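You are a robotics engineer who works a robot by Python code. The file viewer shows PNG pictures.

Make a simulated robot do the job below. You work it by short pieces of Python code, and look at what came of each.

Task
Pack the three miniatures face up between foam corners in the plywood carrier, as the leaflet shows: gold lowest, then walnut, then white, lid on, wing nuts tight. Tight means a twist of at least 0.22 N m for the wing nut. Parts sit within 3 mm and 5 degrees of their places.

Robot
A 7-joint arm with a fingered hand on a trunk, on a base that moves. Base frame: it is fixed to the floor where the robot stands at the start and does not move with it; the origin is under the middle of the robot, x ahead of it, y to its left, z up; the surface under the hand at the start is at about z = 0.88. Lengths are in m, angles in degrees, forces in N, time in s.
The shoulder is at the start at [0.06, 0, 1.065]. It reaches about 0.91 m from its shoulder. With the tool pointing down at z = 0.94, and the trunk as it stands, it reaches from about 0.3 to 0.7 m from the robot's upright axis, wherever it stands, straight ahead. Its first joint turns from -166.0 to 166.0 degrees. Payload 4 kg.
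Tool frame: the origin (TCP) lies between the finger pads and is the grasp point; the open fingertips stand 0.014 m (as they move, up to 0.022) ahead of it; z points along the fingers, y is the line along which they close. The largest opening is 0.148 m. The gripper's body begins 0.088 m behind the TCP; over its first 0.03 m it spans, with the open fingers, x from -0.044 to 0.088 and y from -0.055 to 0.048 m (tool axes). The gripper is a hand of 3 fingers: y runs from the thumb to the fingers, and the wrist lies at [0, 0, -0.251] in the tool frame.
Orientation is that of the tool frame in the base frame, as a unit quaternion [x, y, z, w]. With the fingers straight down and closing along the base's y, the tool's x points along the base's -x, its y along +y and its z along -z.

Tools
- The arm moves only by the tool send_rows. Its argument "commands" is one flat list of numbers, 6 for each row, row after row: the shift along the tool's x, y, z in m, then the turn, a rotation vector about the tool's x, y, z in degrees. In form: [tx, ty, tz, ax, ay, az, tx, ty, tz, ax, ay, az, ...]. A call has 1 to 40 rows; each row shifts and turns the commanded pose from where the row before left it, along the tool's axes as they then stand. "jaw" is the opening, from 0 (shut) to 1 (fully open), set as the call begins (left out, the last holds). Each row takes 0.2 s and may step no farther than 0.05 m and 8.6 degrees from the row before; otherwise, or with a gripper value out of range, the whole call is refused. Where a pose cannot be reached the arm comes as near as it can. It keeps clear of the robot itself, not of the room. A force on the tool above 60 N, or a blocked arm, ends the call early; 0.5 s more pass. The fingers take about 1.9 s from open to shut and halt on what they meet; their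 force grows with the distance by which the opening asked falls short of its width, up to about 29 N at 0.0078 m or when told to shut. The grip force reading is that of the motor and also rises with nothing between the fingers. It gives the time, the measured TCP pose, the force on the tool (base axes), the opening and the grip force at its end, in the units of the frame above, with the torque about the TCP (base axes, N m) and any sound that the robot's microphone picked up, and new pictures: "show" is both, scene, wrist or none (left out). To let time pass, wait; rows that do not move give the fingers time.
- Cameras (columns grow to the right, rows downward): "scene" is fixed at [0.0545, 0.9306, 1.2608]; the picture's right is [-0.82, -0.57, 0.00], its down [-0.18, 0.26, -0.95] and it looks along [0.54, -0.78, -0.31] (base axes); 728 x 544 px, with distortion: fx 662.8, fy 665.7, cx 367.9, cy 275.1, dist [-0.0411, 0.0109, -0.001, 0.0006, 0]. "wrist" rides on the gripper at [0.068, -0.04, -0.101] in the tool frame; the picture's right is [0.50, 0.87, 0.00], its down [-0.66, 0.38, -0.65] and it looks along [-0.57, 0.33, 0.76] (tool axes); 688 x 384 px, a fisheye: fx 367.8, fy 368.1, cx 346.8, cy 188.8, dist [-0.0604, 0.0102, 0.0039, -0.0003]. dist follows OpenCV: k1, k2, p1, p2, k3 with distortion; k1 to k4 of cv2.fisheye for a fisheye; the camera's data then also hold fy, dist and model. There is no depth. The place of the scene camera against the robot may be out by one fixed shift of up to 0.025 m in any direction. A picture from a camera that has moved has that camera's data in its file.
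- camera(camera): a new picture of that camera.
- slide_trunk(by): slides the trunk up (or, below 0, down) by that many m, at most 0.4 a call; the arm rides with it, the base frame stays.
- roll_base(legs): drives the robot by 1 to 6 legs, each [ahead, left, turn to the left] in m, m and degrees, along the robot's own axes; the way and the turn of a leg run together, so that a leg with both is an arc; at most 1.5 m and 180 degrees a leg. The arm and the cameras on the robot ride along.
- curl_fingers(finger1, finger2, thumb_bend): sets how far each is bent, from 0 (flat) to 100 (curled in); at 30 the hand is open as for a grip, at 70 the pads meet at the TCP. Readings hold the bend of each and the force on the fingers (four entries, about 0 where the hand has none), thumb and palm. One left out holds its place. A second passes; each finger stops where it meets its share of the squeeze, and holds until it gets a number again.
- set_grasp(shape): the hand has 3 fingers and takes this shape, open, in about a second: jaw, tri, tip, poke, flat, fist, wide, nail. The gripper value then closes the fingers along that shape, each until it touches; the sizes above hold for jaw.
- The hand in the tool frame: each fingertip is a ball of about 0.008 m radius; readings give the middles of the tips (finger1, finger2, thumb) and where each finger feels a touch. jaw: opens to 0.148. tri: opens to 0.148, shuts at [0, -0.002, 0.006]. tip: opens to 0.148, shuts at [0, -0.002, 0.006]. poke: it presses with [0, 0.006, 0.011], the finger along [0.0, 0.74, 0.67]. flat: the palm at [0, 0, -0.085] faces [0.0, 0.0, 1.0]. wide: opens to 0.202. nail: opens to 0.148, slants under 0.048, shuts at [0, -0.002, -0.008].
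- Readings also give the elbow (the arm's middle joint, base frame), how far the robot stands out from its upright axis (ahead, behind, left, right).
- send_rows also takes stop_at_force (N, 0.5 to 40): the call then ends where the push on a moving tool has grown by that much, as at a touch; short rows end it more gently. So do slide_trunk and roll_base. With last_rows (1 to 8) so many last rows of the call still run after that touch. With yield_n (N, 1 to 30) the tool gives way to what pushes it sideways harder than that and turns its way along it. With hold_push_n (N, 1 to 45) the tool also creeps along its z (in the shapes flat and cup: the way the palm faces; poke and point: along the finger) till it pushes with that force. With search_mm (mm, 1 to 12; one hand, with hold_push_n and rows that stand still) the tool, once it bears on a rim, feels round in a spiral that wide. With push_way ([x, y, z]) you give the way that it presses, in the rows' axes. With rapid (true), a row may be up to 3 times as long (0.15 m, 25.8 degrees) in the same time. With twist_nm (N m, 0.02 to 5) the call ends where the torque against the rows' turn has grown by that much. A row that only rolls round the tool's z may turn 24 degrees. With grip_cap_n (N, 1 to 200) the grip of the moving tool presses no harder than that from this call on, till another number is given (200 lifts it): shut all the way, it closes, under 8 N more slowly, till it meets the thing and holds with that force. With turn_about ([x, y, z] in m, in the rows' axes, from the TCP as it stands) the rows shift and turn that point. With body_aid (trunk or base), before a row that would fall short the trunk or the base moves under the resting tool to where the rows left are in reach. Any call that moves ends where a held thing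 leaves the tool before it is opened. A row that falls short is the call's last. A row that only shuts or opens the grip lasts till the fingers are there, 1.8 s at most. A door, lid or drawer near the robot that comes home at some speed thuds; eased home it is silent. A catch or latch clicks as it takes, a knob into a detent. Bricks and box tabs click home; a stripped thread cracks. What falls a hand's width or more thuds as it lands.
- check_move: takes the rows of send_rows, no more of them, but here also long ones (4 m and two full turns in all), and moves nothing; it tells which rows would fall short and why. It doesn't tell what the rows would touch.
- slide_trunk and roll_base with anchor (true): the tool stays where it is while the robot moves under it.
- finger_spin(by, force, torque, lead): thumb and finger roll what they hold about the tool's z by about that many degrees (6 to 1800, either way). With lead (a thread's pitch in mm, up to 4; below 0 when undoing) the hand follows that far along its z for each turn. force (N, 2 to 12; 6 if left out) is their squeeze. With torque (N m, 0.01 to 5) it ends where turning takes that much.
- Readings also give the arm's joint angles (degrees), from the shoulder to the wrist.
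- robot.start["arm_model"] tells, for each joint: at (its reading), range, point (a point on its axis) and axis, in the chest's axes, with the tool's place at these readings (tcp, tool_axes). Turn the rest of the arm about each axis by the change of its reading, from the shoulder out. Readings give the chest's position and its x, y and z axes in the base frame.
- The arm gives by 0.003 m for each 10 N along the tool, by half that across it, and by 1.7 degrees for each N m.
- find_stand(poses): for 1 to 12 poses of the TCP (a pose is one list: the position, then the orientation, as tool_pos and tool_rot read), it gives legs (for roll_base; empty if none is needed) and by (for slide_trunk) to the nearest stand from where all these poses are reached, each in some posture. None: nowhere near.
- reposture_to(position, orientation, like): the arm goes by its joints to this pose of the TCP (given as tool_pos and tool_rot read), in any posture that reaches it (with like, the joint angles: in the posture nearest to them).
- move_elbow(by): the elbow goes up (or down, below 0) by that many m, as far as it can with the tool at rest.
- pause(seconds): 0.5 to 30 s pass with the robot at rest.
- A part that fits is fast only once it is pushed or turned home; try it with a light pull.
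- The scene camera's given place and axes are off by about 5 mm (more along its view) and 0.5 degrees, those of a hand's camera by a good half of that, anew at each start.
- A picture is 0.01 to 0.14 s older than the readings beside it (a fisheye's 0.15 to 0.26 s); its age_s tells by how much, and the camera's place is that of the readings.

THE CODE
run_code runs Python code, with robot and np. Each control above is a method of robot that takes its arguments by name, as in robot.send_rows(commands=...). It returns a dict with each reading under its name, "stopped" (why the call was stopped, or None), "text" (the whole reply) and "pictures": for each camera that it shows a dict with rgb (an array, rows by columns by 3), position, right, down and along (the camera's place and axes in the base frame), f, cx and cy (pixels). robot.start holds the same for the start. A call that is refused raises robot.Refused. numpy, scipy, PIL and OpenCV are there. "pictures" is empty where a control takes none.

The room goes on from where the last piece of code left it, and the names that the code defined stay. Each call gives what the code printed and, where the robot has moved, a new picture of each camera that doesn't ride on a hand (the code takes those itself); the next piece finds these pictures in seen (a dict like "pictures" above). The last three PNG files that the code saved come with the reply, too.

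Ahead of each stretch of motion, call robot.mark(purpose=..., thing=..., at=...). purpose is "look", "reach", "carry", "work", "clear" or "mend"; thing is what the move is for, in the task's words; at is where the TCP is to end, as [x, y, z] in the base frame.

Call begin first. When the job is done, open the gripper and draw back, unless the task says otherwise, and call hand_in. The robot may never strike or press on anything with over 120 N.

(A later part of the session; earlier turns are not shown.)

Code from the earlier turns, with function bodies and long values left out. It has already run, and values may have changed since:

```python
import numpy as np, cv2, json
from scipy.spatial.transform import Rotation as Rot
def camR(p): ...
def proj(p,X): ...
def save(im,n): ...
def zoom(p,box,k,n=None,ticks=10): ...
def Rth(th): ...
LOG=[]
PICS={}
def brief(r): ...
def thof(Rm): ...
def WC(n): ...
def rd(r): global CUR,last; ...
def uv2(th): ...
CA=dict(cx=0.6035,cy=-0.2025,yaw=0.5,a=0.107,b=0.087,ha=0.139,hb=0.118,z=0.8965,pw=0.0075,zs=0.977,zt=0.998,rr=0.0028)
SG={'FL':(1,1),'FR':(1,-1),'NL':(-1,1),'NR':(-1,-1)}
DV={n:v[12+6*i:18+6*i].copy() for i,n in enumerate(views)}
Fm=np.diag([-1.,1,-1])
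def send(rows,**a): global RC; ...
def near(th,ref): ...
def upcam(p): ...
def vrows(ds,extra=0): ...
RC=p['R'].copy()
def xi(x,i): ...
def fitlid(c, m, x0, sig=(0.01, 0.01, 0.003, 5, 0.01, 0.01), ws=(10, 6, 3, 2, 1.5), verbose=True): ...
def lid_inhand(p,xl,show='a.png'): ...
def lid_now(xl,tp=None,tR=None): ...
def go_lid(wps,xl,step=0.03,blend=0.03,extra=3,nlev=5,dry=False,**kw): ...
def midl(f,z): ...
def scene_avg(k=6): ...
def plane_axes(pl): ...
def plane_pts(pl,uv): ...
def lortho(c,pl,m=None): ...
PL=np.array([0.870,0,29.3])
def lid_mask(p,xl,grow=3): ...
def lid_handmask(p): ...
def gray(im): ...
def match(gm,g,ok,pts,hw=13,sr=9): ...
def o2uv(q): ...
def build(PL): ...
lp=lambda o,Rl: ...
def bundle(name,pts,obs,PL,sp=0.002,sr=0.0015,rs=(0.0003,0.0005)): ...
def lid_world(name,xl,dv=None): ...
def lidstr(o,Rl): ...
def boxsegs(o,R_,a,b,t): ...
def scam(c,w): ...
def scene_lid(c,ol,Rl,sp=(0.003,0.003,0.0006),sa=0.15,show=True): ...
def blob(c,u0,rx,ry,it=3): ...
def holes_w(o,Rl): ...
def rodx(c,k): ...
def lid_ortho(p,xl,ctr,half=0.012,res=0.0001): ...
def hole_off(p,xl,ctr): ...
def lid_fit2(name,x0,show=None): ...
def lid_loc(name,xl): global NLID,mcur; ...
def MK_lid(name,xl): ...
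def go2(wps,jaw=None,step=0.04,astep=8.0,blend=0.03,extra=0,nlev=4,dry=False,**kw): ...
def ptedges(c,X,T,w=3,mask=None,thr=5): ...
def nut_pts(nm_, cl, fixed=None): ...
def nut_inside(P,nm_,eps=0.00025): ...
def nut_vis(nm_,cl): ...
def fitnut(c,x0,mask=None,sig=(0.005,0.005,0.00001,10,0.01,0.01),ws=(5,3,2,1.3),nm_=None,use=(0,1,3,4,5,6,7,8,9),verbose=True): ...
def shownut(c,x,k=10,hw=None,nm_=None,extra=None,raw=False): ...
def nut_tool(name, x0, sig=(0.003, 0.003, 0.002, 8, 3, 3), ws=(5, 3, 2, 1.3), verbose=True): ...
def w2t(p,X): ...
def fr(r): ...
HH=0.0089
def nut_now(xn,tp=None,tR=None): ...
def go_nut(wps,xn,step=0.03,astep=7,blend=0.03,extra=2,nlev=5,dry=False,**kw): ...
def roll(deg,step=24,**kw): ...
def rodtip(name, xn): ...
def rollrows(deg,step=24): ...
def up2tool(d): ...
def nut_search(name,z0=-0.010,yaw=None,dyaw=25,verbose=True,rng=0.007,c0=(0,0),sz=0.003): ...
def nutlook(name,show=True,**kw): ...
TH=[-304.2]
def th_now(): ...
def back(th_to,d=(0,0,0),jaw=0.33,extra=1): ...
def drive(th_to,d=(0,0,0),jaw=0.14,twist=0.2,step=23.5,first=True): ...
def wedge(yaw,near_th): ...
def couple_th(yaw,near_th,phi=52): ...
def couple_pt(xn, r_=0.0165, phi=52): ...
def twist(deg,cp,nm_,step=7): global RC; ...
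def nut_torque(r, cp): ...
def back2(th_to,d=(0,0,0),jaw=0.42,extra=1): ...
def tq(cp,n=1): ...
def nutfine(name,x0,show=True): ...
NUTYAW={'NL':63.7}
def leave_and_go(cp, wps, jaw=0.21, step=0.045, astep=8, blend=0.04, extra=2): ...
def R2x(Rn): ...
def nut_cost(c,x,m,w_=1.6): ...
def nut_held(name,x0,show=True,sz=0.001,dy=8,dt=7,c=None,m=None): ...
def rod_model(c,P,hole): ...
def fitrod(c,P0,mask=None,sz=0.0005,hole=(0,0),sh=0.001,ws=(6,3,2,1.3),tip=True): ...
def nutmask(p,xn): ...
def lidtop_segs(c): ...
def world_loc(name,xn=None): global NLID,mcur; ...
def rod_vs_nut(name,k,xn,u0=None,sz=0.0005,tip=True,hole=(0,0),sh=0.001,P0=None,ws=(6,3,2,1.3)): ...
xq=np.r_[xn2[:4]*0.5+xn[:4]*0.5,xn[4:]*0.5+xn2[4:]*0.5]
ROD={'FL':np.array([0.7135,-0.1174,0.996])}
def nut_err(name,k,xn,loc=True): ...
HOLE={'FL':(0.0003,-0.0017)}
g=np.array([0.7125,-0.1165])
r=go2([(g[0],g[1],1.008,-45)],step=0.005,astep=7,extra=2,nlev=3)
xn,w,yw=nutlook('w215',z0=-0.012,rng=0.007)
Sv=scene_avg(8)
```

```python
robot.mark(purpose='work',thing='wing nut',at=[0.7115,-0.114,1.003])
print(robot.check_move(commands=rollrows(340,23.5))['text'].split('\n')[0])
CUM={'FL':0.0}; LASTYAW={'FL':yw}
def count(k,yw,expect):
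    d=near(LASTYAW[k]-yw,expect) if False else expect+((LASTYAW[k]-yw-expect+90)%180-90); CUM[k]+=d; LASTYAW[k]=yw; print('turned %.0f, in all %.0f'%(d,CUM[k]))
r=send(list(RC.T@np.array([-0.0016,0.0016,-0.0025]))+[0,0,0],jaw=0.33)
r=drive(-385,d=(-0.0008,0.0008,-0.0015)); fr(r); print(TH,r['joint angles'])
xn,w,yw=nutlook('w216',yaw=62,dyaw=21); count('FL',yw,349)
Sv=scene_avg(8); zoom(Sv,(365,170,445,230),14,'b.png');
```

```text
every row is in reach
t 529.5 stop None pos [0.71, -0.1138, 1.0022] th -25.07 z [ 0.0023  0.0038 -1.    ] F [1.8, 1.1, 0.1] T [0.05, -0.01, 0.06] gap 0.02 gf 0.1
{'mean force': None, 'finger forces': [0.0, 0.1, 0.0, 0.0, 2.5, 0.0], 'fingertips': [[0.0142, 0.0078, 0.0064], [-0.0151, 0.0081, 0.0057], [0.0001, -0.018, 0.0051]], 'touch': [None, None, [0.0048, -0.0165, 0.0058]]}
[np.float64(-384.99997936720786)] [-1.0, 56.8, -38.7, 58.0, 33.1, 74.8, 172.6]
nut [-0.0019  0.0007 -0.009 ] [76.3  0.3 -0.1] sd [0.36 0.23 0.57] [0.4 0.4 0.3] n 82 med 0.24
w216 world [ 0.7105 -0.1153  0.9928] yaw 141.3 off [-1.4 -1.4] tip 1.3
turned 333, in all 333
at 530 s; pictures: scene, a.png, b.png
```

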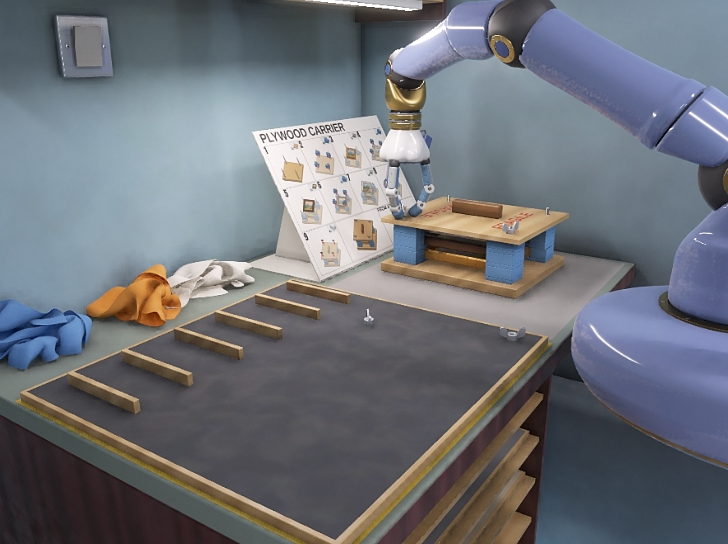

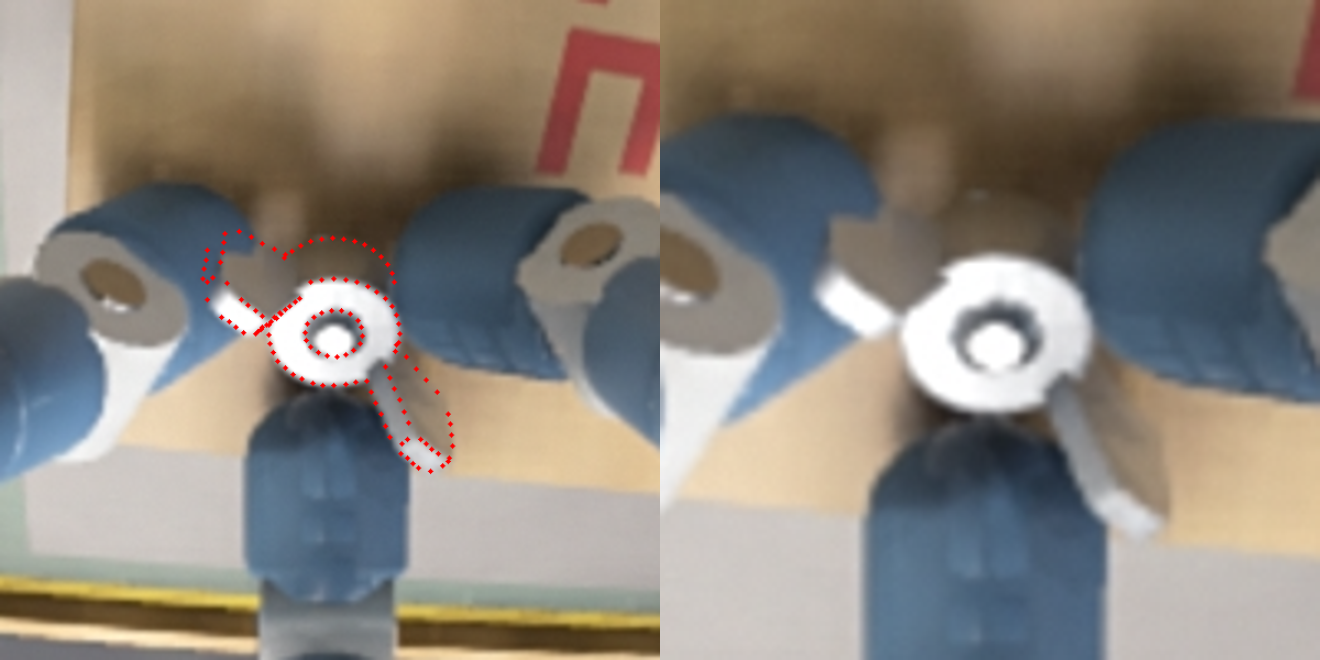

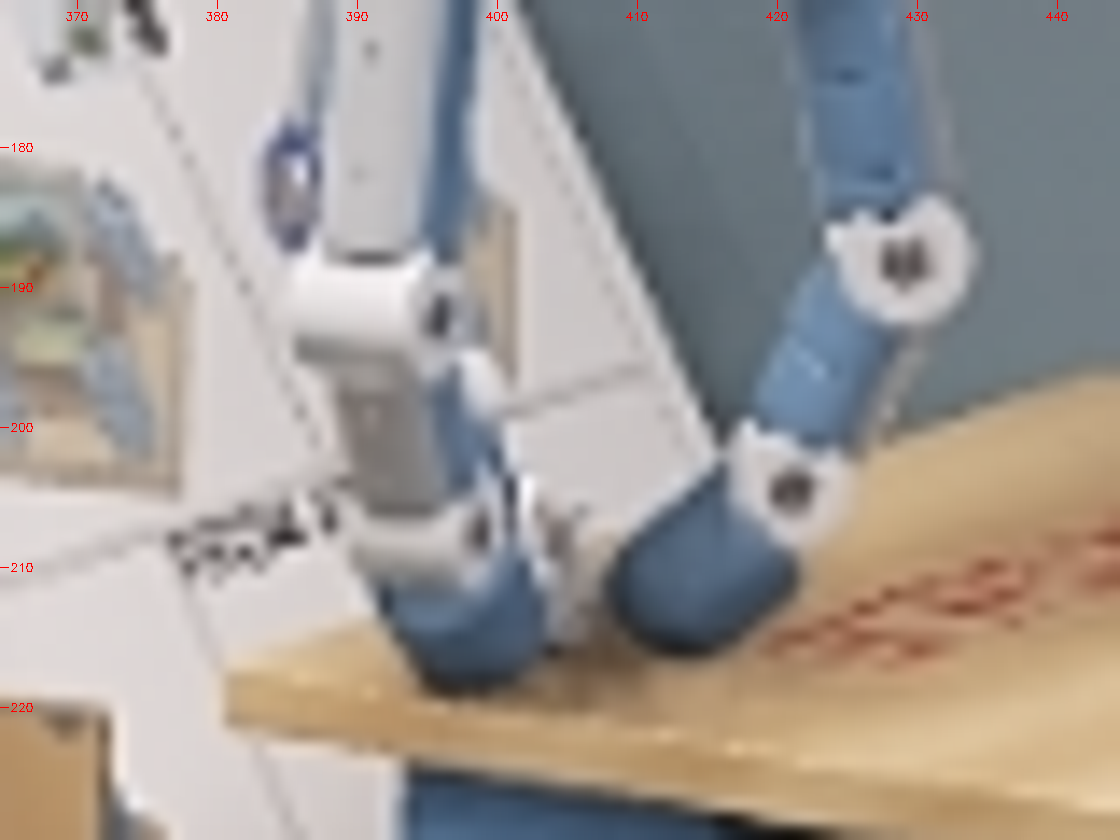

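```python
NW=[216]
def wn():
    NW[0]+=1; return 'w%d'%NW[0]
def stroke(k,xn,w,yw,th_lo,th_hi,goal=1470):
    # one back roll and one drive; th_lo..th_hi is the wrist's range here
    p=PICS['w%d'%NW[0]]; off=(p['R']@Fm@xn[:3]); dz=np.clip(xn[2]+0.0090+0.8*CUM[k]/360*0.001,-0.0015,0.0015)
    need=goal-CUM[k]; ths=wedge(yw,th_hi-36)+6
    if need<230: ths=wedge(yw,max(th_lo+need+70,-330))+6 if th_lo+need+100<th_hi else ths
    back(ths,d=(0.6*off[0],0.6*off[1],0.7*dz))
    xn,w,yw=nutlook(wn(),show=False,yaw=(yw-ths-90)%180,dyaw=15,z0=xn[2]); count(k,yw,0); a=shownut(upcam(PICS['w%d'%NW[0]]),xn,hw=100)
    rel=(xn[3]+30)%60-30
    if np.hypot(*xn[:2])>0.0062 or abs(rel)>15: print('check first'); save(a,'a.png'); return xn,w,yw,False
    the=max(th_lo,ths-(goal-CUM[k])-14+rel); th0=th_now()
    r=drive(the,twist=0.15); fr(r); y0=xn[3]-rel
    xn,w,yw=nutlook(wn(),show=False,yaw=y0+8,dyaw=18,z0=xn[2]-0.001); count(k,yw,th0-th_now()); print('j7',r['joint angles'][6])
    save(np.hstack([a,shownut(upcam(PICS['w%d'%NW[0]]),xn,hw=100)]),'a.png')
    return xn,w,yw,not(r['stopped'] and 'torque' in r['stopped'])
for i in range(2):
    xn,w,yw,ok=stroke('FL',xn,w,yw,-377,-28)
    if not ok: break
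```

```text
t 533.2 stop None pos [0.7105, -0.1158, 1.0032] th -62.59 z [-0.0024  0.0015 -1.    ] F [0.3, -0.1, 0.5] T [0.02, 0.0, 0.0] gap 0.0499 gf 0.0
nut [ 0.0007 -0.0006 -0.0086] [114.6  -0.4   0.7] sd [0.18 0.12 0.29] [0.4 0.4 0.3] n 113 med 0.29
w217 world [ 0.7117 -0.1156  0.9944] yaw 142.2 off [ 0.9 -0.1] tip 1.4
turned -1, in all 332
orientation resync
t 536.4 stop stopped in row 10: the held thing left the tool; the commanded pose is now the measured one pos [0.7111, -0.1155, 1.0041] th 156.17 z [-0.0039  0.0023 -1.    ] F [-0.2, -0.3, -0.9] T [-0.02, -0.02, -0.03] gap 0.0195 gf 0.1
t 538.5 stop None pos [0.7112, -0.1159, 1.0045] th -17.15 z [ 0.002  0.004 -1.   ] F [1.9, -4.8, -0.3] T [-0.02, -0.03, 0.03] gap 0.0216 gf 0.1
{'mean force': None, 'finger forces': [3.3, 0.1, 0.0, 0.0, 1.0, 0.0], 'fingertips': [[0.0158, 0.0085, 0.006], [-0.0164, 0.0082, 0.0058], [0.0002, -0.0185, 0.0057]], 'touch': [[0.0114, 0.0125, 0.0068], None, [-0.0063, -0.0159, 0.0055]]}
nut [-0.0001  0.0012 -0.0121] [ 1.217e+02  1.000e-01 -1.000e-01] sd [0.29 0.17 0.45] [0.4 0.4 0.3] n 79 med 0.17
w218 world [ 0.7107 -0.1152  0.9921] yaw 14.6 off [-1.1  0.2] tip 2.4
turned 308, in all 639
j7 165.3
t 542.6 stop None pos [0.7098, -0.1152, 1.0035] th -68.91 z [ 9.0e-04  6.3e-03 -1.0e+00] F [0.3, -0.2, 0.8] T [-0.05, -0.01, 0.03] gap 0.0482 gf 0.0
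nut [ 0.0021  0.     -0.0111] [ 1.719e+02 -8.000e-01 -1.000e-01] sd [0.31 0.18 0.48] [0.2 0.3 0.4] n 108 med 0.26
w219 world [ 0.7126 -0.114   0.9921] yaw 13.0 off [2.  0.9] tip 2.4
turned 2, in all 641
t 546.7 stop None pos [0.7093, -0.1157, 1.0042] th -17.09 z [ 0.0016  0.0012 -1.    ] F [-1.6, -0.8, 0.9] T [-0.01, -0.02, 0.04] gap 0.0213 gf 0.1
{'mean force': None, 'finger forces': [0.0, 1.6, 0.0, 0.0, 0.0, 0.0], 'fingertips': [[0.0159, 0.0093, 0.0055], [-0.0163, 0.0084, 0.005], [-0.0005, -0.019, 0.0062]], 'touch': [None, [-0.0156, 0.0009, 0.0047], None]}
nut [ 0.0006 -0.0003 -0.0127] [188.5  -0.3  -0.2] sd [0.38 0.23 0.63] [0.2 0.3 0.4] n 76 med 0.24
w220 world [ 0.7113 -0.1134  0.9915] yaw 81.5 off [0.5 0.5] tip 3.4
turned 291, in all 932
j7 165.3
at 547 s; pictures: scene, a.png
```

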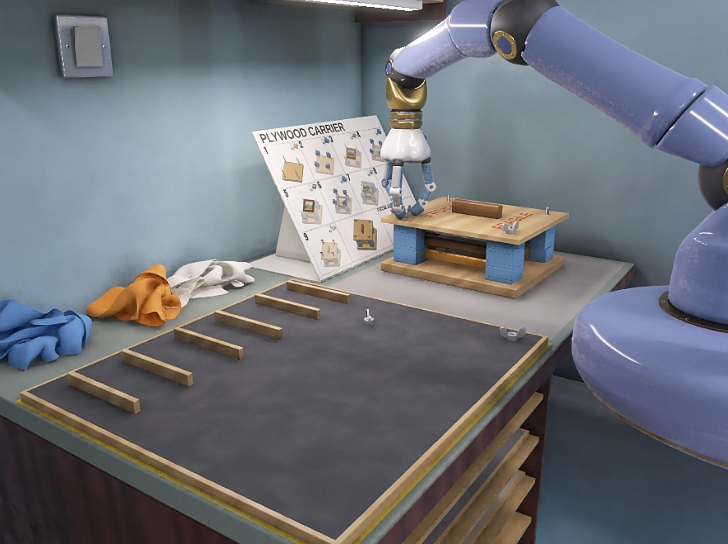

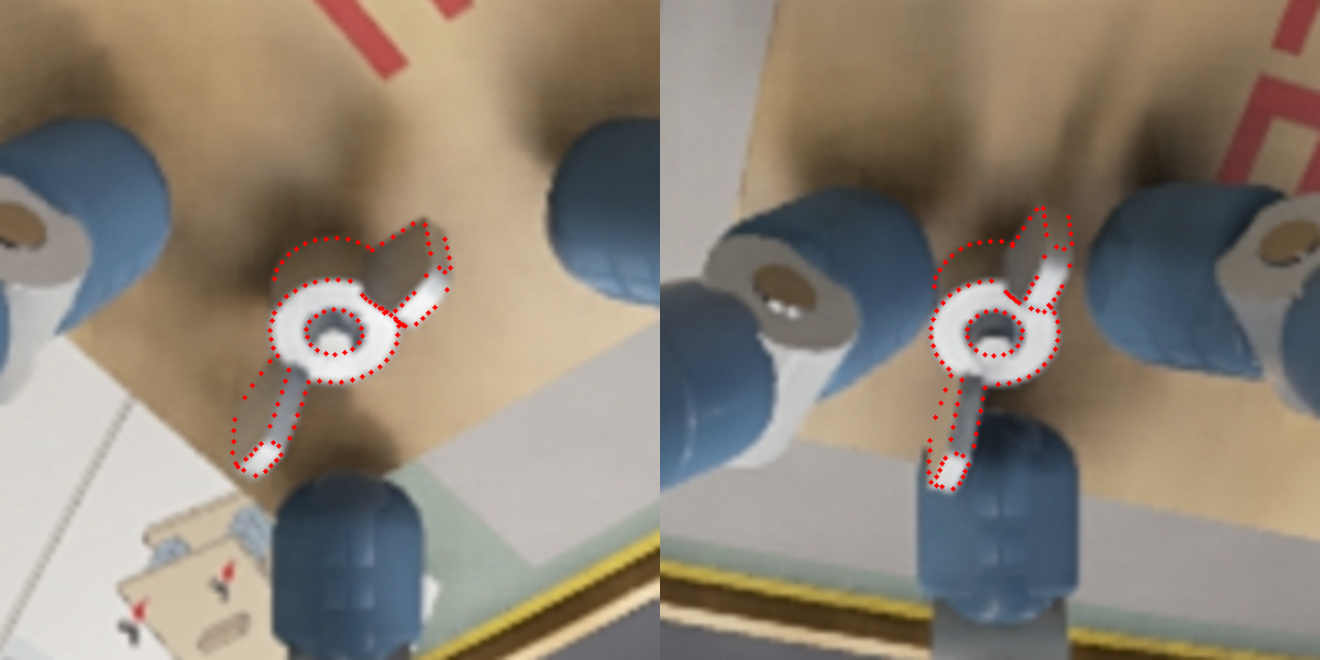

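```python
for i in range(2):
    xn,w,yw,ok=stroke('FL',xn,w,yw,-375,-28,goal=1480)
    if not ok: break
print(th_now())
```

```text
t 550.5 stop None pos [0.7121, -0.1147, 1.0029] th -62.23 z [-5.0e-04  1.9e-03 -1.0e+00] F [0.1, 0.2, 0.0] T [-0.04, -0.04, 0.0] gap 0.0488 gf 0.0
nut [ 0.0011 -0.0002 -0.0121] [55.7  0.2  0. ] sd [0.32 0.2  0.5 ] [0.2 0.4 0.3] n 106 med 0.25
w221 world [ 0.7132 -0.1155  0.991 ] yaw 83.4 off [1.  0.4] tip 3.1
turned -2, in all 931
orientation resync
t 554.3 stop stopped in row 13: the held thing left the tool; the commanded pose is now the measured one pos [0.7111, -0.1133, 1.0031] th 90.69 z [ 0.002  0.008 -1.   ] F [0.1, 0.3, -0.2] T [-0.03, -0.03, -0.04] gap 0.0216 gf 0.1
t 555.7 stop None pos [0.7116, -0.112, 1.0032] th -15.21 z [ 0.0027  0.0096 -0.9999] F [1.9, 1.8, -0.5] T [-0.01, 0.0, 0.03] gap 0.0209 gf 0.1
{'mean force': None, 'finger forces': [0.0, 0.0, 0.0, 0.1, 2.1, 0.1], 'fingertips': [[0.0165, 0.0088, 0.0052], [-0.0167, 0.0101, 0.005], [-0.0003, -0.0182, 0.0065]], 'touch': [None, None, [0.0058, -0.018, 0.0046]]}
nut [-0.0035  0.0009 -0.0121] [81.7  0.2  0.3] sd [0.26 0.19 0.45] [0.3 0.4 0.4] n 83 med 0.20
w222 world [ 0.7105 -0.1148  0.9913] yaw 156.6 off [-1.8 -3. ] tip 4.0
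turned 287, in all 1217
j7 163.7
t 559.4 stop None pos [0.7092, -0.1147, 1.0038] th -47.18 z [-0.0048  0.0067 -1.    ] F [0.0, 0.7, 0.0] T [-0.01, -0.02, 0.03] gap 0.0496 gf 0.0
nut [ 0.0021 -0.0012 -0.0117] [111.7  -0.3   0.6] sd [0.19 0.12 0.31] [0.4 0.4 0.3] n 101 med 0.25
w223 world [ 0.7123 -0.1147  0.9902] yaw 154.6 off [2.3 0.7] tip -0.7
turned 2, in all 1219
orientation resync
t 562.4 stop stopped in row 9: the held thing left the tool; the commanded pose is now the measured one pos [0.7105, -0.1132, 1.0041] th -167.34 z [-0.0025  0.0097 -1.    ] F [0.1, -0.5, -0.3] T [0.05, -0.03, -0.02] gap 0.0209 gf 0.1
t 564.3 stop None pos [0.7133, -0.1134, 1.0041] th 29.23 z [ 0.004   0.0069 -1.    ] F [5.0, -4.3, -1.1] T [-0.02, -0.04, 0.1] gap 0.0199 gf 0.0
{'mean force': None, 'finger forces': [6.2, 0.0, 0.0, 0.0, 0.1, 0.1], 'fingertips': [[0.0188, 0.0072, 0.0063], [-0.0151, 0.009, 0.0065], [0.0004, -0.0179, 0.0056]], 'touch': [[0.0141, 0.0112, 0.0067], None, None]}
nut [-0.0011  0.0039 -0.0135] [ 1.373e+02 -1.000e-01  1.000e-01] sd [0.26 0.17 0.42] [0.4 0.3 0.4] n 81 med 0.28
w224 world [ 0.7092 -0.1175  0.9913] yaw 76.4 off [-2.8 -2.8] tip 4.8
turned 258, in all 1478
j7 122.3
-330.4555892568762
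at 564 s; pictures: scene, a.png
```

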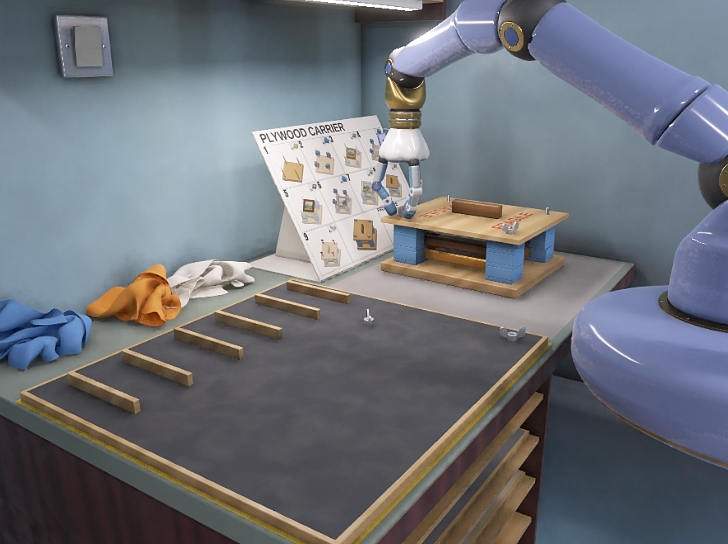

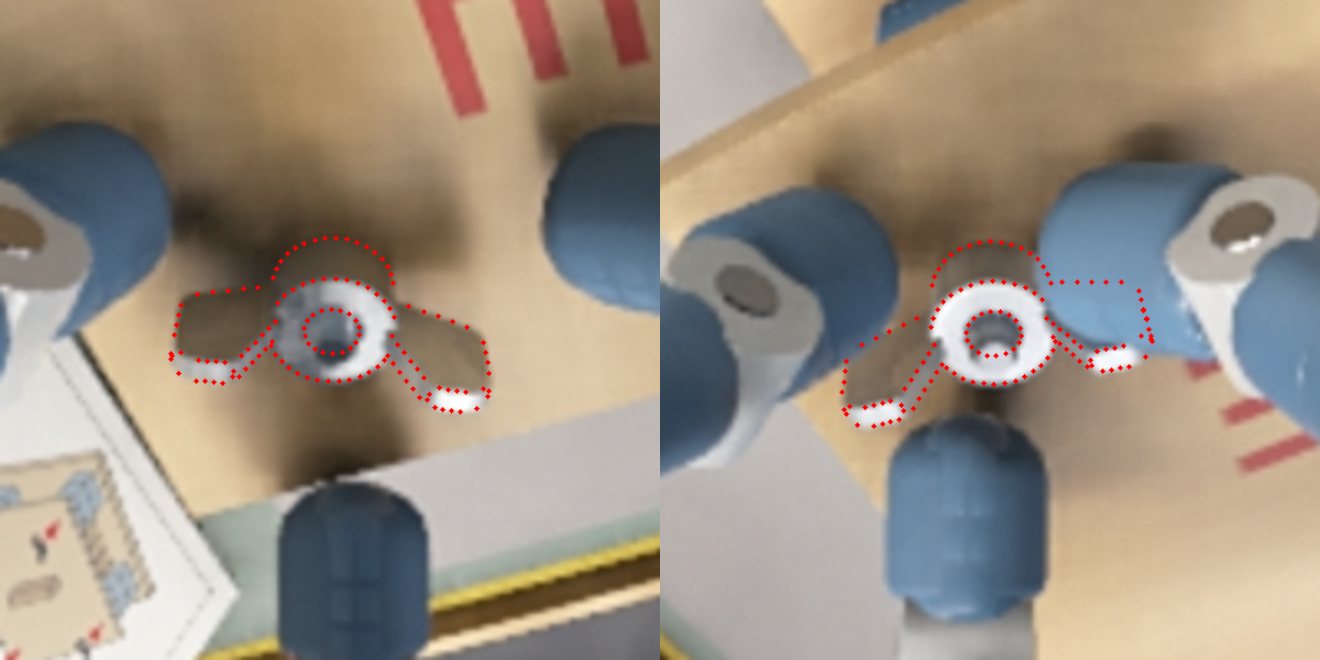

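```python
def couple_setup(k,xn,yw,ths):
    p=PICS['w%d'%NW[0]]; off=p['R']@Fm@xn[:3]
    back2(ths,d=(0.5*off[0],0.5*off[1],0),jaw=0.36)
    xn,w,yw=nutlook(wn(),show=False,yaw=(yw-ths-90)%180,dyaw=15,z0=-0.012); count(k,yw,0); cp,az=couple_pt(xn); print('idle finger at',az,cp)
    d=np.r_[(xn[:2]-cp)*0.92,np.clip(xn[2]+0.0114,-0.002,0.002)]
    r=send(up2tool(d*0.65)+[0,0,0]+up2tool(d*0.35)+[0,0,0]+[0.0]*6,jaw=0.115); brief(r); fr(r)
    xn,w,yw=nutlook(wn(),show=False,c0=cp,yaw=xn[3],dyaw=9,z0=-0.0115,rng=0.005); count(k,yw,0); return xn,cp
ths=couple_th(yw,-200); print(ths)
xn,cp=couple_setup('FL',xn,yw,ths); a=shownut(upcam(PICS['w%d'%NW[0]]),xn,hw=80)
if np.linalg.norm(xn[:2]-cp)<0.003:
    r=twist(140,cp,0.29,step=7); print('about nut %.3f'%nut_torque(r,xn[:2]),r['joint angles'])
    xn,yw=nutfine(wn(),xn+[0,0,0,33,0,0]); count('FL',yw,60); save(np.hstack([a,shownut(upcam(PICS['w%d'%NW[0]]),xn,hw=80)]),'a.png')
else: save(a,'a.png')
```

```text
-201.58426367603613
t 566.7 stop None pos [0.7097, -0.1131, 1.0058] th 158.56 z [ 0.0011  0.0056 -1.    ] F [0.9, -0.1, -0.4] T [-0.01, -0.03, -0.03] gap 0.052 gf 0.1
nut [ 0.0024  0.0051 -0.015 ] [10.7 -0.1  0.3] sd [0.41 0.26 0.64] [0.2 0.3 0.4] n 96 med 0.37
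w225 world [ 0.7115 -0.1185  0.9899] yaw 79.4 off [ 3.9 -4. ] tip -1.3
turned -3, in all 1475
idle finger at 150 [ 0.00714471 -0.004125  ]
t 567.7 stop None pos [0.7169, -0.1133, 1.0049] th 158.40 z [ 0.0022  0.0039 -1.    ] F [-0.7, -0.3, -0.3] T [0.01, 0.0, 0.01] gap 0.0199 gf 1.0
{'mean force': None, 'finger forces': [0.0, 0.2, 0.0, 0.0, 0.8, 0.0], 'fingertips': [[0.0137, 0.008, 0.0053], [-0.0132, 0.0082, 0.0048], [-0.0002, -0.0169, 0.0058]], 'touch': [None, None, [-0.0021, -0.0097, 0.0084]]}
nut [ 0.0075 -0.0019 -0.0145] [ 7.4 -0.3 -0.1] sd [0.45 0.23 0.63] [0.2 0.3 0.4] n 82 med 0.31
w226 world [ 0.7126 -0.1185  0.9891] yaw 75.8 off [-4.5 -6.2] tip -1.2
turned 4, in all 1478
orientation resync
t 572.0 stop stopped in row 14: the torque grew by the amount asked; the commanded pose is now the measured one pos [0.7164, -0.1242, 1.0036] th 70.89 z [-0.002   0.0125 -0.9999] F [-2.2, 0.7, 0.9] T [0.02, 0.02, 0.25] gap 0.0169 gf 0.2
{'mean force': None, 'finger forces': [0.0, 8.8, 0.0, 0.0, 10.0, 0.0], 'fingertips': [[0.014, 0.0073, 0.0063], [-0.0139, 0.0099, 0.0064], [-0.0002, -0.0169, 0.0058]], 'touch': [None, [-0.0189, 0.0055, 0.0042], [0.0034, -0.0129, 0.0061]]}
hand turned 88
about nut 0.245 [8.8, 55.1, -19.5, 53.8, 17.2, 73.9, 83.8]
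w227 nut in hand [  8.7  -1.8 -15.2] 35.4 world yaw 16.2 tips along/across [(-13.3, 20.5), (11.0, 6.5), (-15.7, -7.4)]
turned 60, in all 1538
at 572 s; pictures: scene, a.png
```

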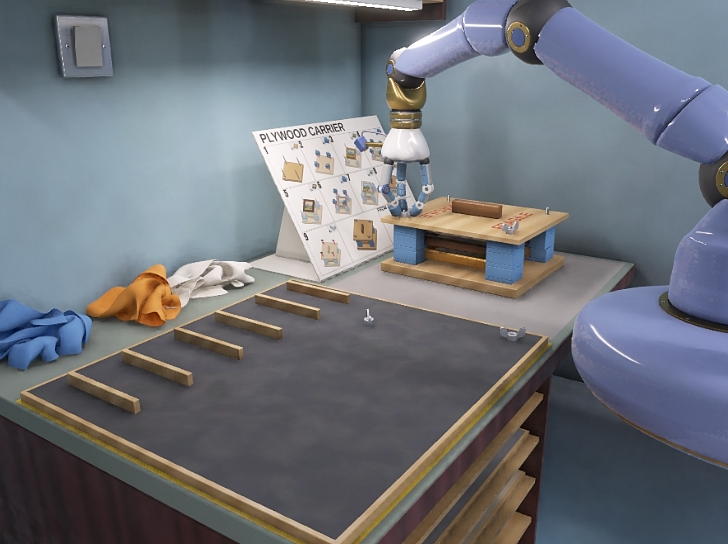

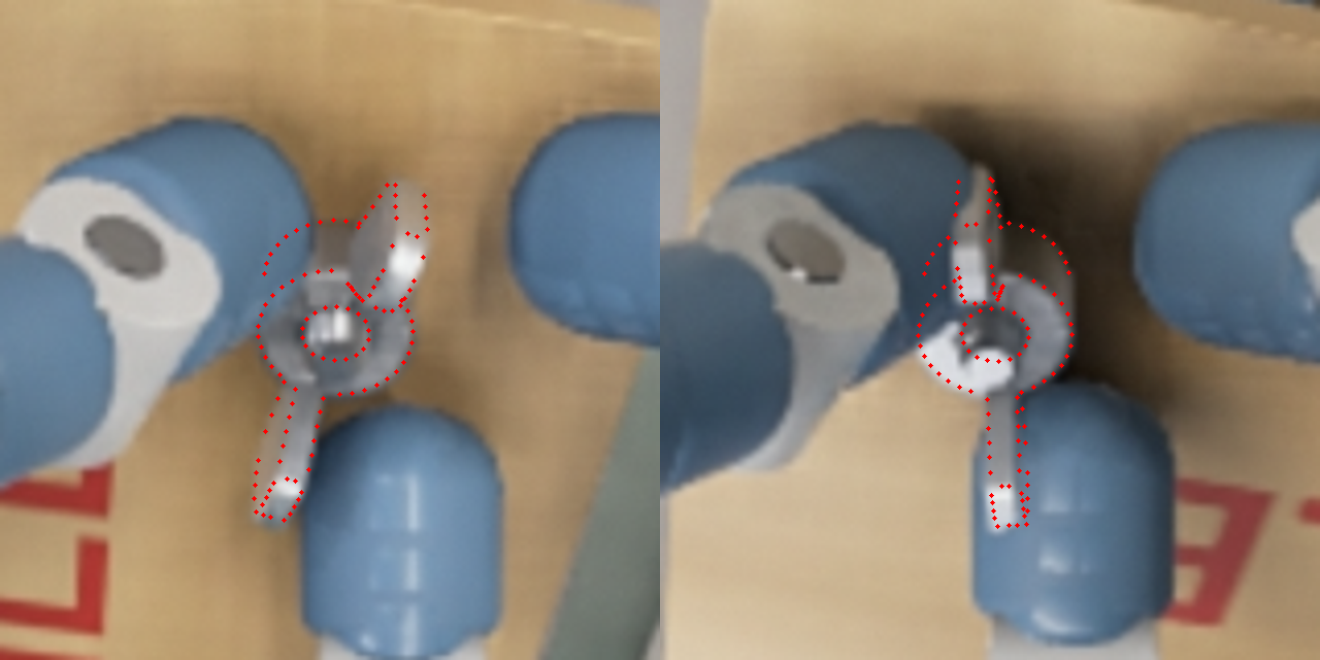

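```python
def laststep(k,xn,cp,deg=10):
    r=send([0,0,0,0,0,deg/2]*2+[0.0]*6,turn_about=up2tool([cp[0],cp[1],0])); th_now(); brief(r); fr(r); print('about nut %.3f'%nut_torque(r,xn[:2]),r['text'].split('\n')[-1])
    xn,yw=nutfine(wn(),xn+[0,0,0,2,0,0]); count(k,yw,8); cu=upcam(PICS['w%d'%NW[0]]); save(np.hstack([shownut(cu,xn,hw=80),shownut(cu,xn,hw=80,raw=True)]),'a.png'); NUTYAW[k]=yw; return xn
xn=laststep('FL',xn,cp,11)
```

```text
t 572.8 stop None pos [0.7138, -0.1239, 1.0041] th 60.09 z [-0.0055  0.018  -0.9998] F [-4.6, 1.4, -0.8] T [0.07, 0.0, 0.32] gap 0.0172 gf 0.0
{'mean force': None, 'finger forces': [0.0, 11.2, 0.0, 0.0, 12.5, 0.1], 'fingertips': [[0.014, 0.0073, 0.0063], [-0.0139, 0.0099, 0.0064], [-0.0002, -0.0169, 0.0058]], 'touch': [None, [-0.0189, 0.0073, 0.0018], [0.0029, -0.0138, 0.0057]]}
about nut 0.302 chest axes: [[1.0, -0.0018, 0.0003], [0.0018, 1.0, -0.0001], [-0.0003, 0.0001, 1.0]]
w228 nut in hand [  9.8  -1.  -16.1] 36.9 world yaw 7.0 tips along/across [(-14.0, 20.9), (9.8, 6.3), (-17.2, -6.9)]
turned 9, in all 1547
at 573 s; pictures: scene, a.png
```

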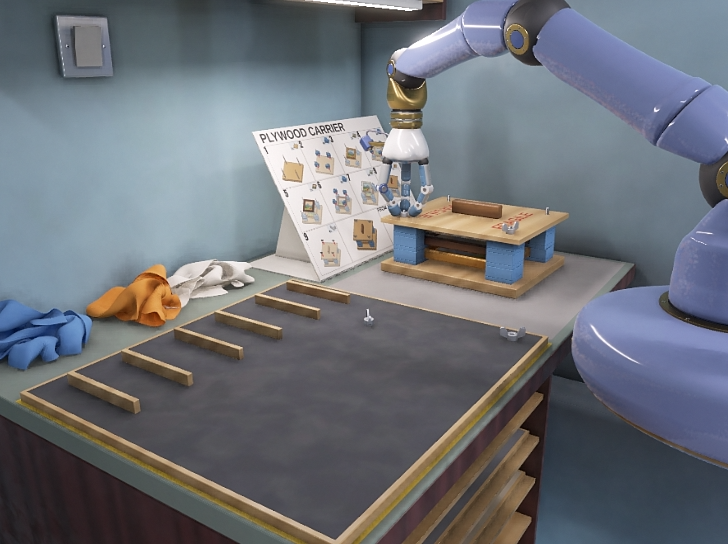

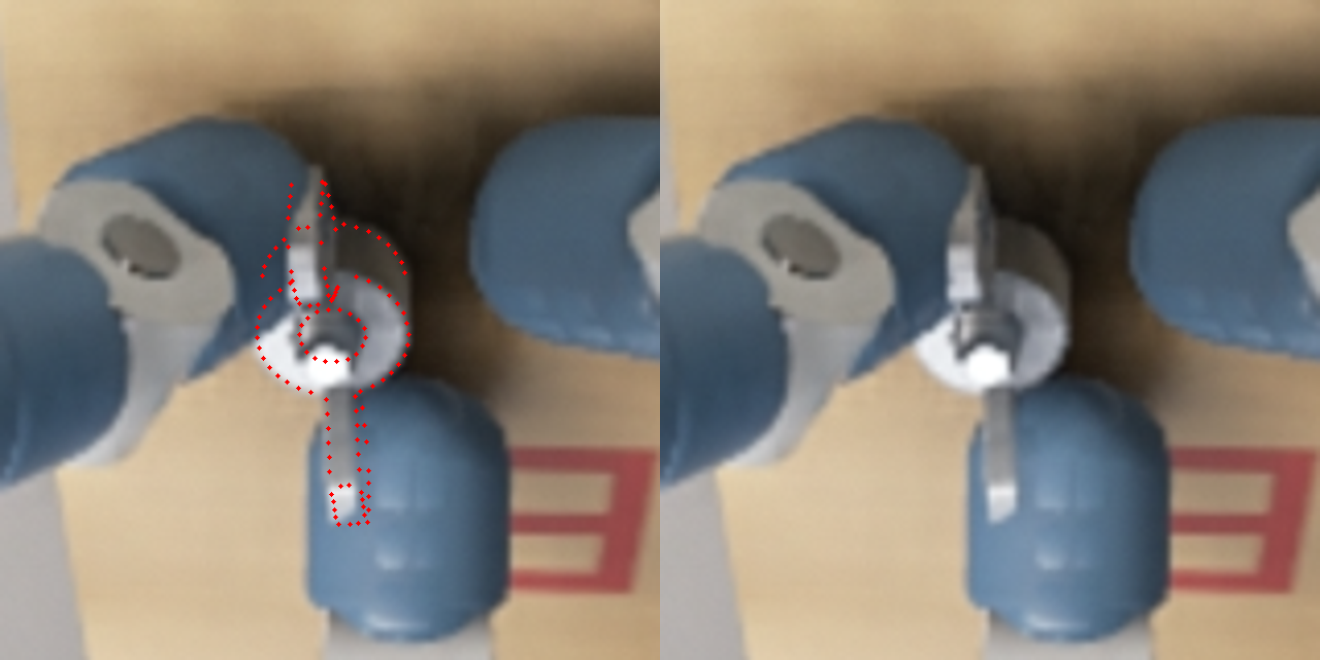

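```python
def ortho(c,x0,x1,y0,y1,z,res=0.0004):
    xs=np.arange(x1,x0,-res); ys=np.arange(y1,y0,-res); Y,X=np.meshgrid(ys,xs); P=np.stack([X,Y,0*X+z],-1).reshape(-1,3); u=proj(c,P).reshape(X.shape+(2,)).astype(np.float32)
    im=cv2.remap(c['rgb'],u[...,0],u[...,1],cv2.INTER_CUBIC); im[((P-c['position'])@camR(c)[2]<0.01).reshape(X.shape)]=0
    for x in np.arange(np.ceil(x0*50)/50,x1,0.02): j=int((x1-x)/res); cv2.line(im,(0,j),(12,j),(255,0,0),1); cv2.putText(im,'%.2f'%x,(14,j+4),0,0.4,(255,0,0),1)
    for y in np.arange(np.ceil(y0*50)/50,y1,0.02): j=int((y1-y)/res); cv2.line(im,(j,0),(j,12),(255,0,0),1); cv2.putText(im,'%.2f'%y,(j-16,24),0,0.4,(255,0,0),1)
    return im
save(np.hstack([ortho(WC('w160'),0.33,0.47,0.03,0.17,0.8875,0.00022),ortho(WC('w195'),0.33,0.47,0.03,0.17,0.8875,0.00022)]),'a.png')
ims=[ortho(WC(n),0.42,0.82,-0.48,-0.30,0.879,0.0005) for n in('w159','w158','w156')]; save(np.hstack(ims),'b.png')
print([ (n,PICS[n]['p'].round(3).tolist()) for n in PICS if PICS[n]['p'][1]<-0.27][-12:])
```

```text
Traceback (most recent call last):
  File "code266", line 9, in <module>
    print([ (n,PICS[n]['p'].round(3).tolist()) for n in PICS if PICS[n]['p'][1]<-0.27][-12:])
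                                                                ~~~~~~~^^^^^
KeyError: 'p'
at 573 s; pictures: a.png, b.png
```

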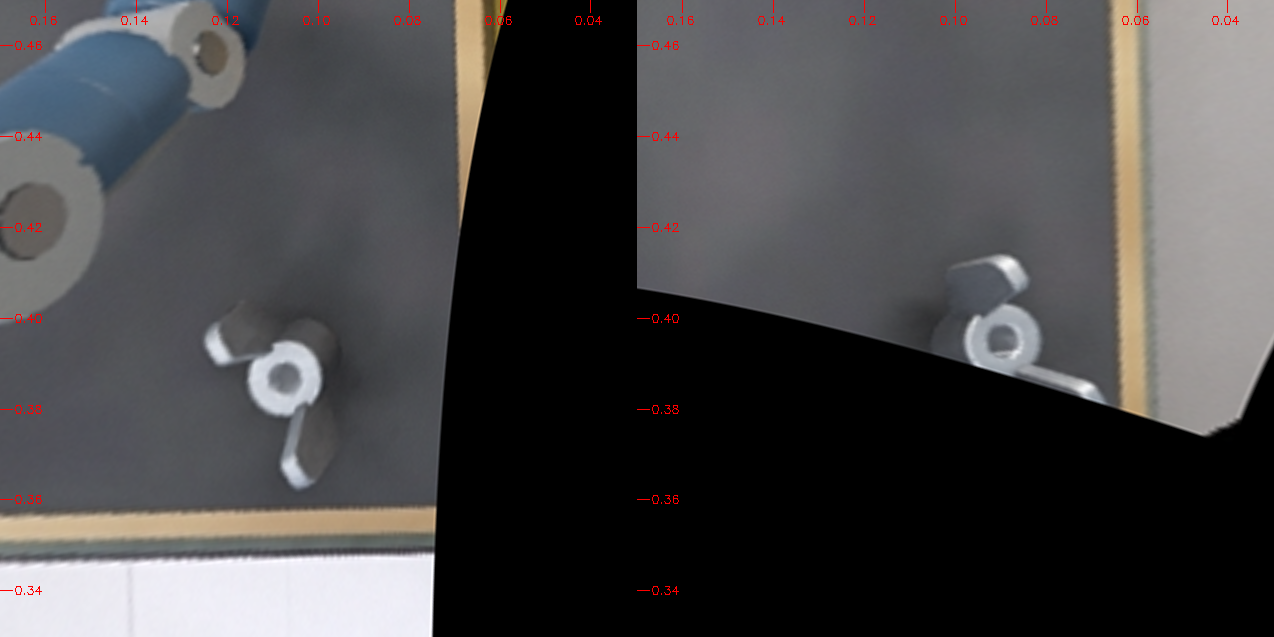

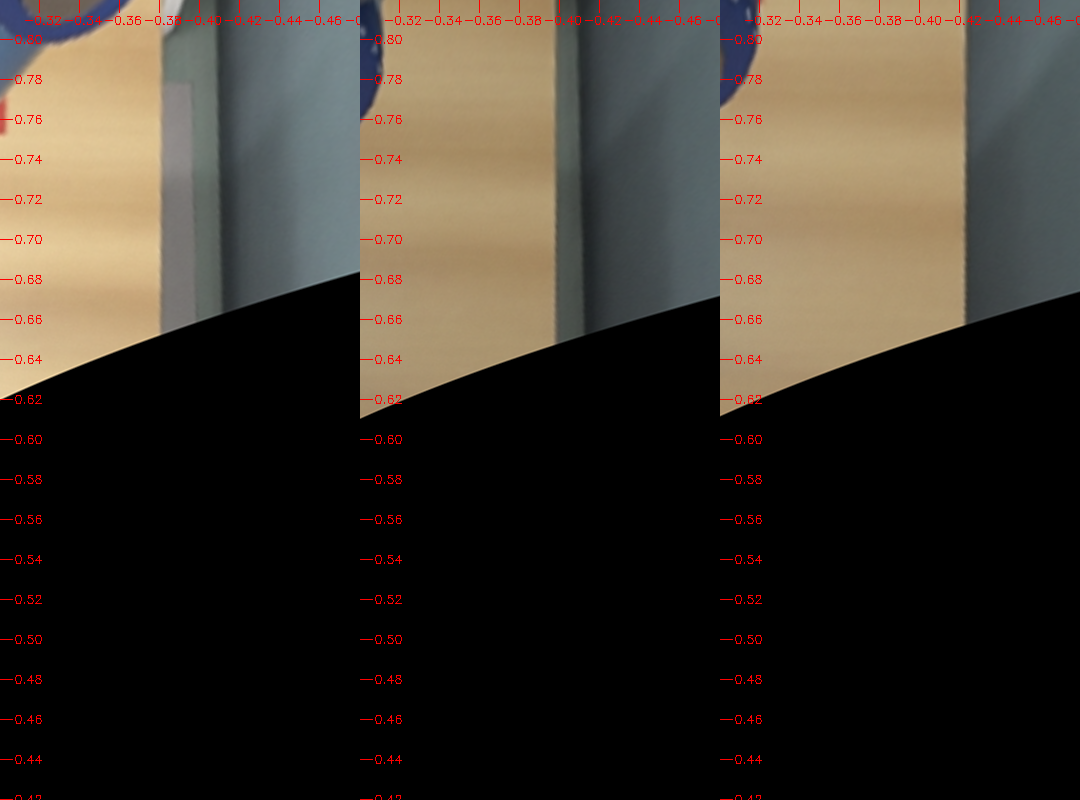

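```python
import inspect
print(PL, CA, SG)
s=robot.camera(camera='scene')['pictures']['scene']['rgb']
from PIL import Image
Image.fromarray(s).resize((1456,1088),Image.LANCZOS).save('s.png')
```

```text
[ 0.87  0.   29.3 ] {'cx': np.float64(0.6040601245878124), 'cy': np.float64(-0.20499035844642546), 'yaw': np.float64(-0.5170337447095436), 'a': np.float64(0.1083115124635268), 'b': np.float64(0.08786485260267309), 'ha': np.float64(0.14015435495323497), 'hb': np.float64(0.12006975782477336), 'z': np.float64(0.8943627357848669), 'pw': 0.0074, 'zs': 0.9725, 'zt': 0.9955, 'rr': 0.003} {'FL': (1, 1), 'FR': (1, -1), 'NL': (-1, 1), 'NR': (-1, -1)}
at 573 s; pictures: s.png
```

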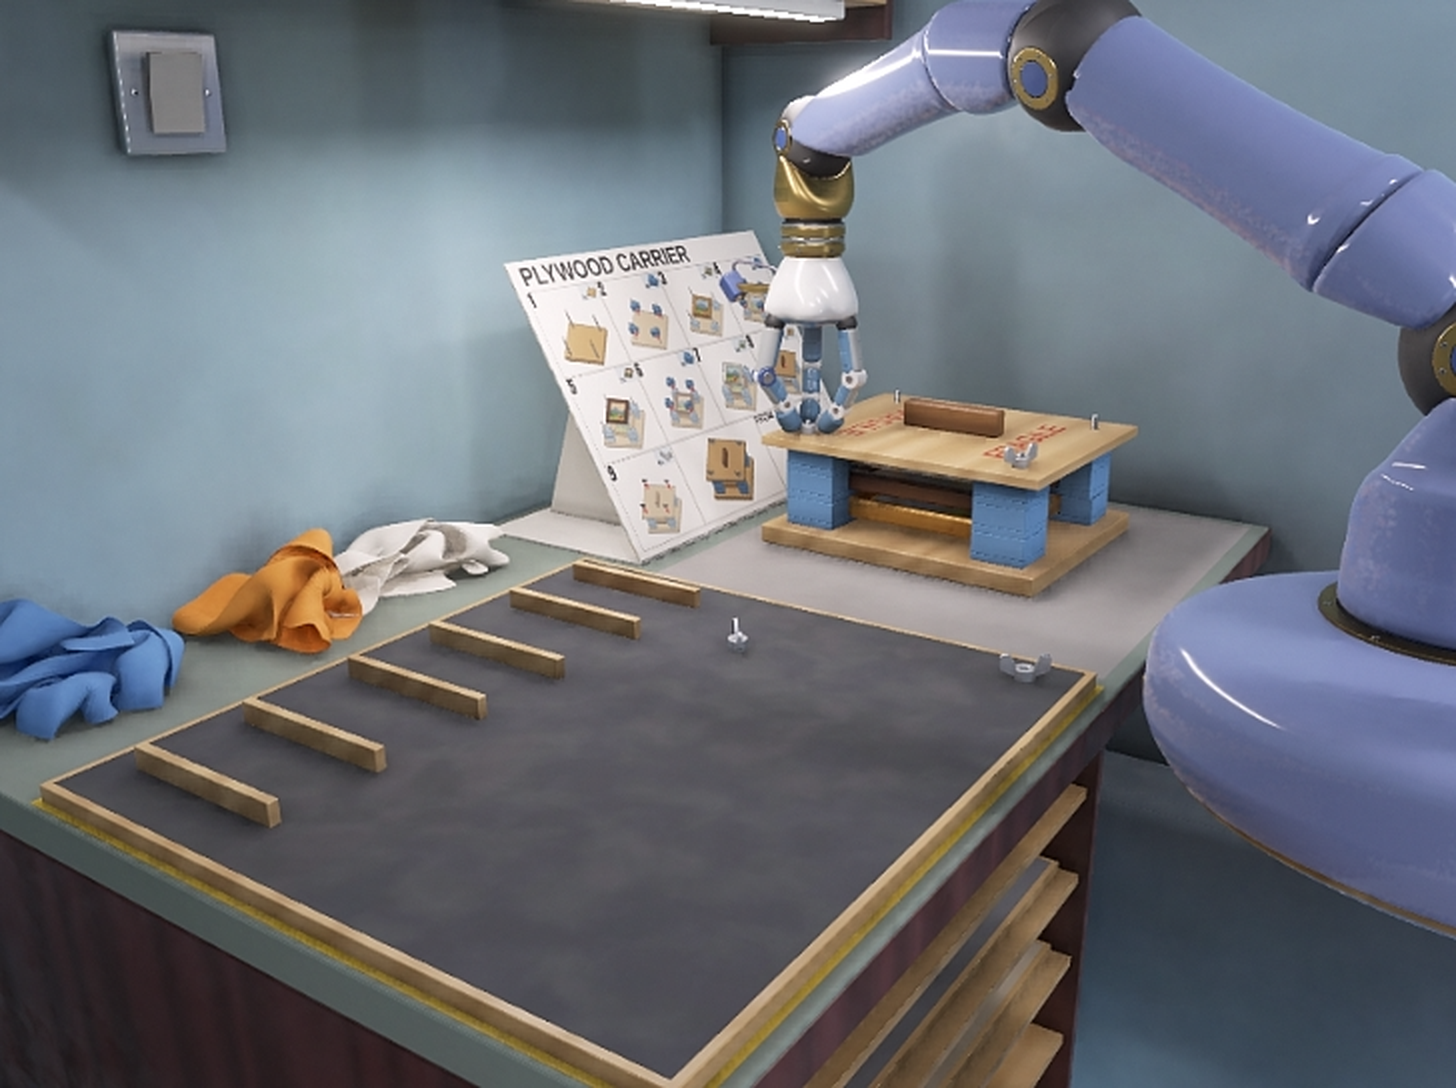

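```python
print(last['text'])
idx=[i for i,l in enumerate(LOG) if 'time_s' in l and l['time_s']>440 and l['tool_pos'][2]<0.96]
for i in idx[-9:]+[idx[-1]+1,idx[-1]+2,idx[-1]+3,idx[-1]+4,idx[-1]+5,idx[-1]+6]:
    l=LOG[i]; Rm=Rot.from_quat(l['tool_rot']).as_matrix()
    print(i,l['time_s'],l['tool_pos'],round(thof(Rm),1),l['ft_force'],l.get('fingertips'),l.get('finger forces'),l['stopped'],len(l.get('rows',[]))//6)
def qof(th): return list(Rot.from_matrix(Rth(th)).as_quat())
for th in(-148.1,-328.1):
    t=np.array([0.3926,0.1022,0])-0.0082*uv2(th)
    print(th,robot.find_stand(poses=[[t[0],t[1],0.9096]+qof(th)])['text'])
```

```text
time_s: 572.8
tool_pos: [0.7138, -0.1239, 1.0041]
tool_rot: [0.966, -0.258, -0.005, -0.008]
ft_force: [-4.6, 1.4, -0.8]
wrist_torque: [0.07, 0.0, 0.32]
finger_gap: 0.0172
gripper_force: 0.0
shape: jaw
bend: [66.0, 65.0, 65.0]
finger forces: [0.0, 11.2, 0.0, 0.0, 12.5, 0.1]
fingertips: [[0.014, 0.0073, 0.0063], [-0.0139, 0.0099, 0.0064], [-0.0002, -0.0169, 0.0058]]
touch: [-, [-0.0189, 0.0073, 0.0018], [0.0029, -0.0138, 0.0057]]
joint angles: [8.2, 55.5, -21.3, 53.6, 19.0, 74.4, 93.7]
elbow: [0.423, 0.0026, 1.313]
joints allow a turn about the tool's z of: [90.0, -290.0]
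trunk travel left (down, up): [-0.584, 0.006]
robot x, y, heading: [0.0697, 0.0574, -0.3]
stands out: [0.752, 0.324, 0.329, 0.318]
chest position: [0.0725, 0.0563, 1.1495]
chest axes: [[1.0, -0.0018, 0.0003], [0.0018, 1.0, -0.0001], [-0.0003, 0.0001, 1.0]]
231 505.7 [0.5449, 0.1781, 0.9152] -174.9 [-0.8, -1.0, 0.0] [[0.0215, 0.013, 0.0059], [-0.0217, 0.0134, 0.006], [0.0003, -0.026, 0.0063]] [0.1, 0.0, 0.0, 0.0, 0.0, 0.0] None 6
232 507.2 [0.5296, 0.1606, 0.9314] -174.9 [-0.1, 0.6, -0.2] [[0.0346, 0.0191, 0.006], [-0.0346, 0.0188, 0.0049], [0.0001, -0.0388, 0.0058]] [0.0, 0.1, 0.1, 0.0, 0.1, 0.0] None 7
233 508.9 [0.5282, 0.1621, 0.9127] -149.5 [0.1, -0.5, 0.2] [[0.0346, 0.0191, 0.006], [-0.0346, 0.0188, 0.0049], [0.0001, -0.0388, 0.0058]] [0.0, 0.0, 0.0, 0.0, 0.1, 0.0] None 8
234 509.6 [0.5265, 0.162, 0.9098] -149.5 [0.2, -0.3, -0.8] [[0.0346, 0.0191, 0.006], [-0.0346, 0.0188, 0.0049], [0.0001, -0.0388, 0.0058]] [0.1, 0.1, 0.0, 0.1, 0.0, 0.0] None 3
235 510.9 [0.5264, 0.1628, 0.9116] -149.6 [-1.0, 1.7, 3.9] [[0.0257, 0.0144, 0.0097], [-0.0228, 0.013, 0.0103], [0.0001, -0.0388, 0.0058]] [4.4, 0.1, 0.1, 0.0, 0.0, 0.0] None 0
236 512.0 [0.5267, 0.1613, 0.9112] -149.5 [-0.6, -0.6, -0.2] [[0.0153, 0.0082, 0.0084], [-0.0076, 0.0038, 0.0057], [0.0001, -0.0388, 0.0058]] [0.1, 0.0, 0.0, 0.0, 0.1, 0.1] None 0
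237 513.6 [0.5267, 0.1614, 0.9112] -149.5 [-0.3, 1.0, -0.1] [[0.0081, 0.0042, 0.006], [-0.0069, 0.0031, 0.0054], [0.0001, -0.0388, 0.0058]] [3.9, 3.9, 0.0, 0.0, 0.0, 0.0] None 0
238 514.8 [0.5247, 0.1626, 0.9181] -149.5 [-0.3, 0.8, -0.2] [[0.008, 0.0054, 0.0072], [-0.0064, 0.0034, 0.0049], [0.0001, -0.0388, 0.0058]] [4.5, 4.4, 0.0, 0.0, 0.0, 0.0] None 4
239 516.2 [0.5879, 0.0968, 0.9216] -125.0 [0.9, -0.2, 0.3] [[0.008, 0.0042, 0.0071], [-0.0064, 0.0034, 0.0049], [0.0001, -0.0388, 0.0058]] [4.5, 4.6, 0.1, 0.1, 0.0, 0.0] None 6
240 519.0 [0.7115, -0.108, 1.0327] -65.9 [-0.2, 0.0, -0.2] [[0.008, 0.0042, 0.0071], [-0.0064, 0.0034, 0.0049], [0.0001, -0.0388, 0.0058]] [4.4, 4.5, 0.0, 0.0, 0.1, 0.1] None 13
241 520.0 [0.7098, -0.109, 1.0216] -66.0 [-0.4, 0.7, -0.2] [[0.008, 0.0042, 0.0071], [-0.0064, 0.0034, 0.0049], [0.0001, -0.0388, 0.0058]] [4.5, 4.4, 0.0, 0.0, 0.0, 0.0] None 5
242 521.4 [0.7059, -0.1069, 1.0134] -66.0 [0.4, 1.5, -0.7] [[0.0052, 0.0036, 0.0048], [-0.0057, 0.0018, 0.0038], [0.0001, -0.0388, 0.0058]] [1.6, 1.7, 0.0, 0.0, 0.0, 0.0] None 6
243 523.4 [0.7059, -0.107, 1.0134] -66.0 [-0.3, -0.1, 0.3] [[0.0062, 0.0044, 0.0049], [-0.0078, 0.0025, 0.0048], [-0.0002, -0.0402, 0.0058]] [0.1, 0.2, 0.0, 0.1, 0.0, 0.0] None 1
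244 524.9 [0.7135, -0.1167, 1.0071] -44.8 [-0.4, 0.2, 0.2] [[0.0339, 0.0193, 0.0061], [-0.0338, 0.0189, 0.0057], [-0.0002, -0.0402, 0.0058]] [0.1, 0.1, 0.0, 0.0, 0.0, 0.0] None 6
245 525.6 [0.7116, -0.1152, 1.0042] -44.8 [0.3, -1.0, -0.4] [[0.0292, 0.0166, 0.006], [-0.0291, 0.0167, 0.0062], [0.0004, -0.0335, 0.0063]] [0.0, 0.1, 0.0, 0.0, 0.0, 0.0] None 1
-148.1 legs: []
by: 0.0
-328.1 legs: []
by: -0.1
at 573 s; pictures: scene
```

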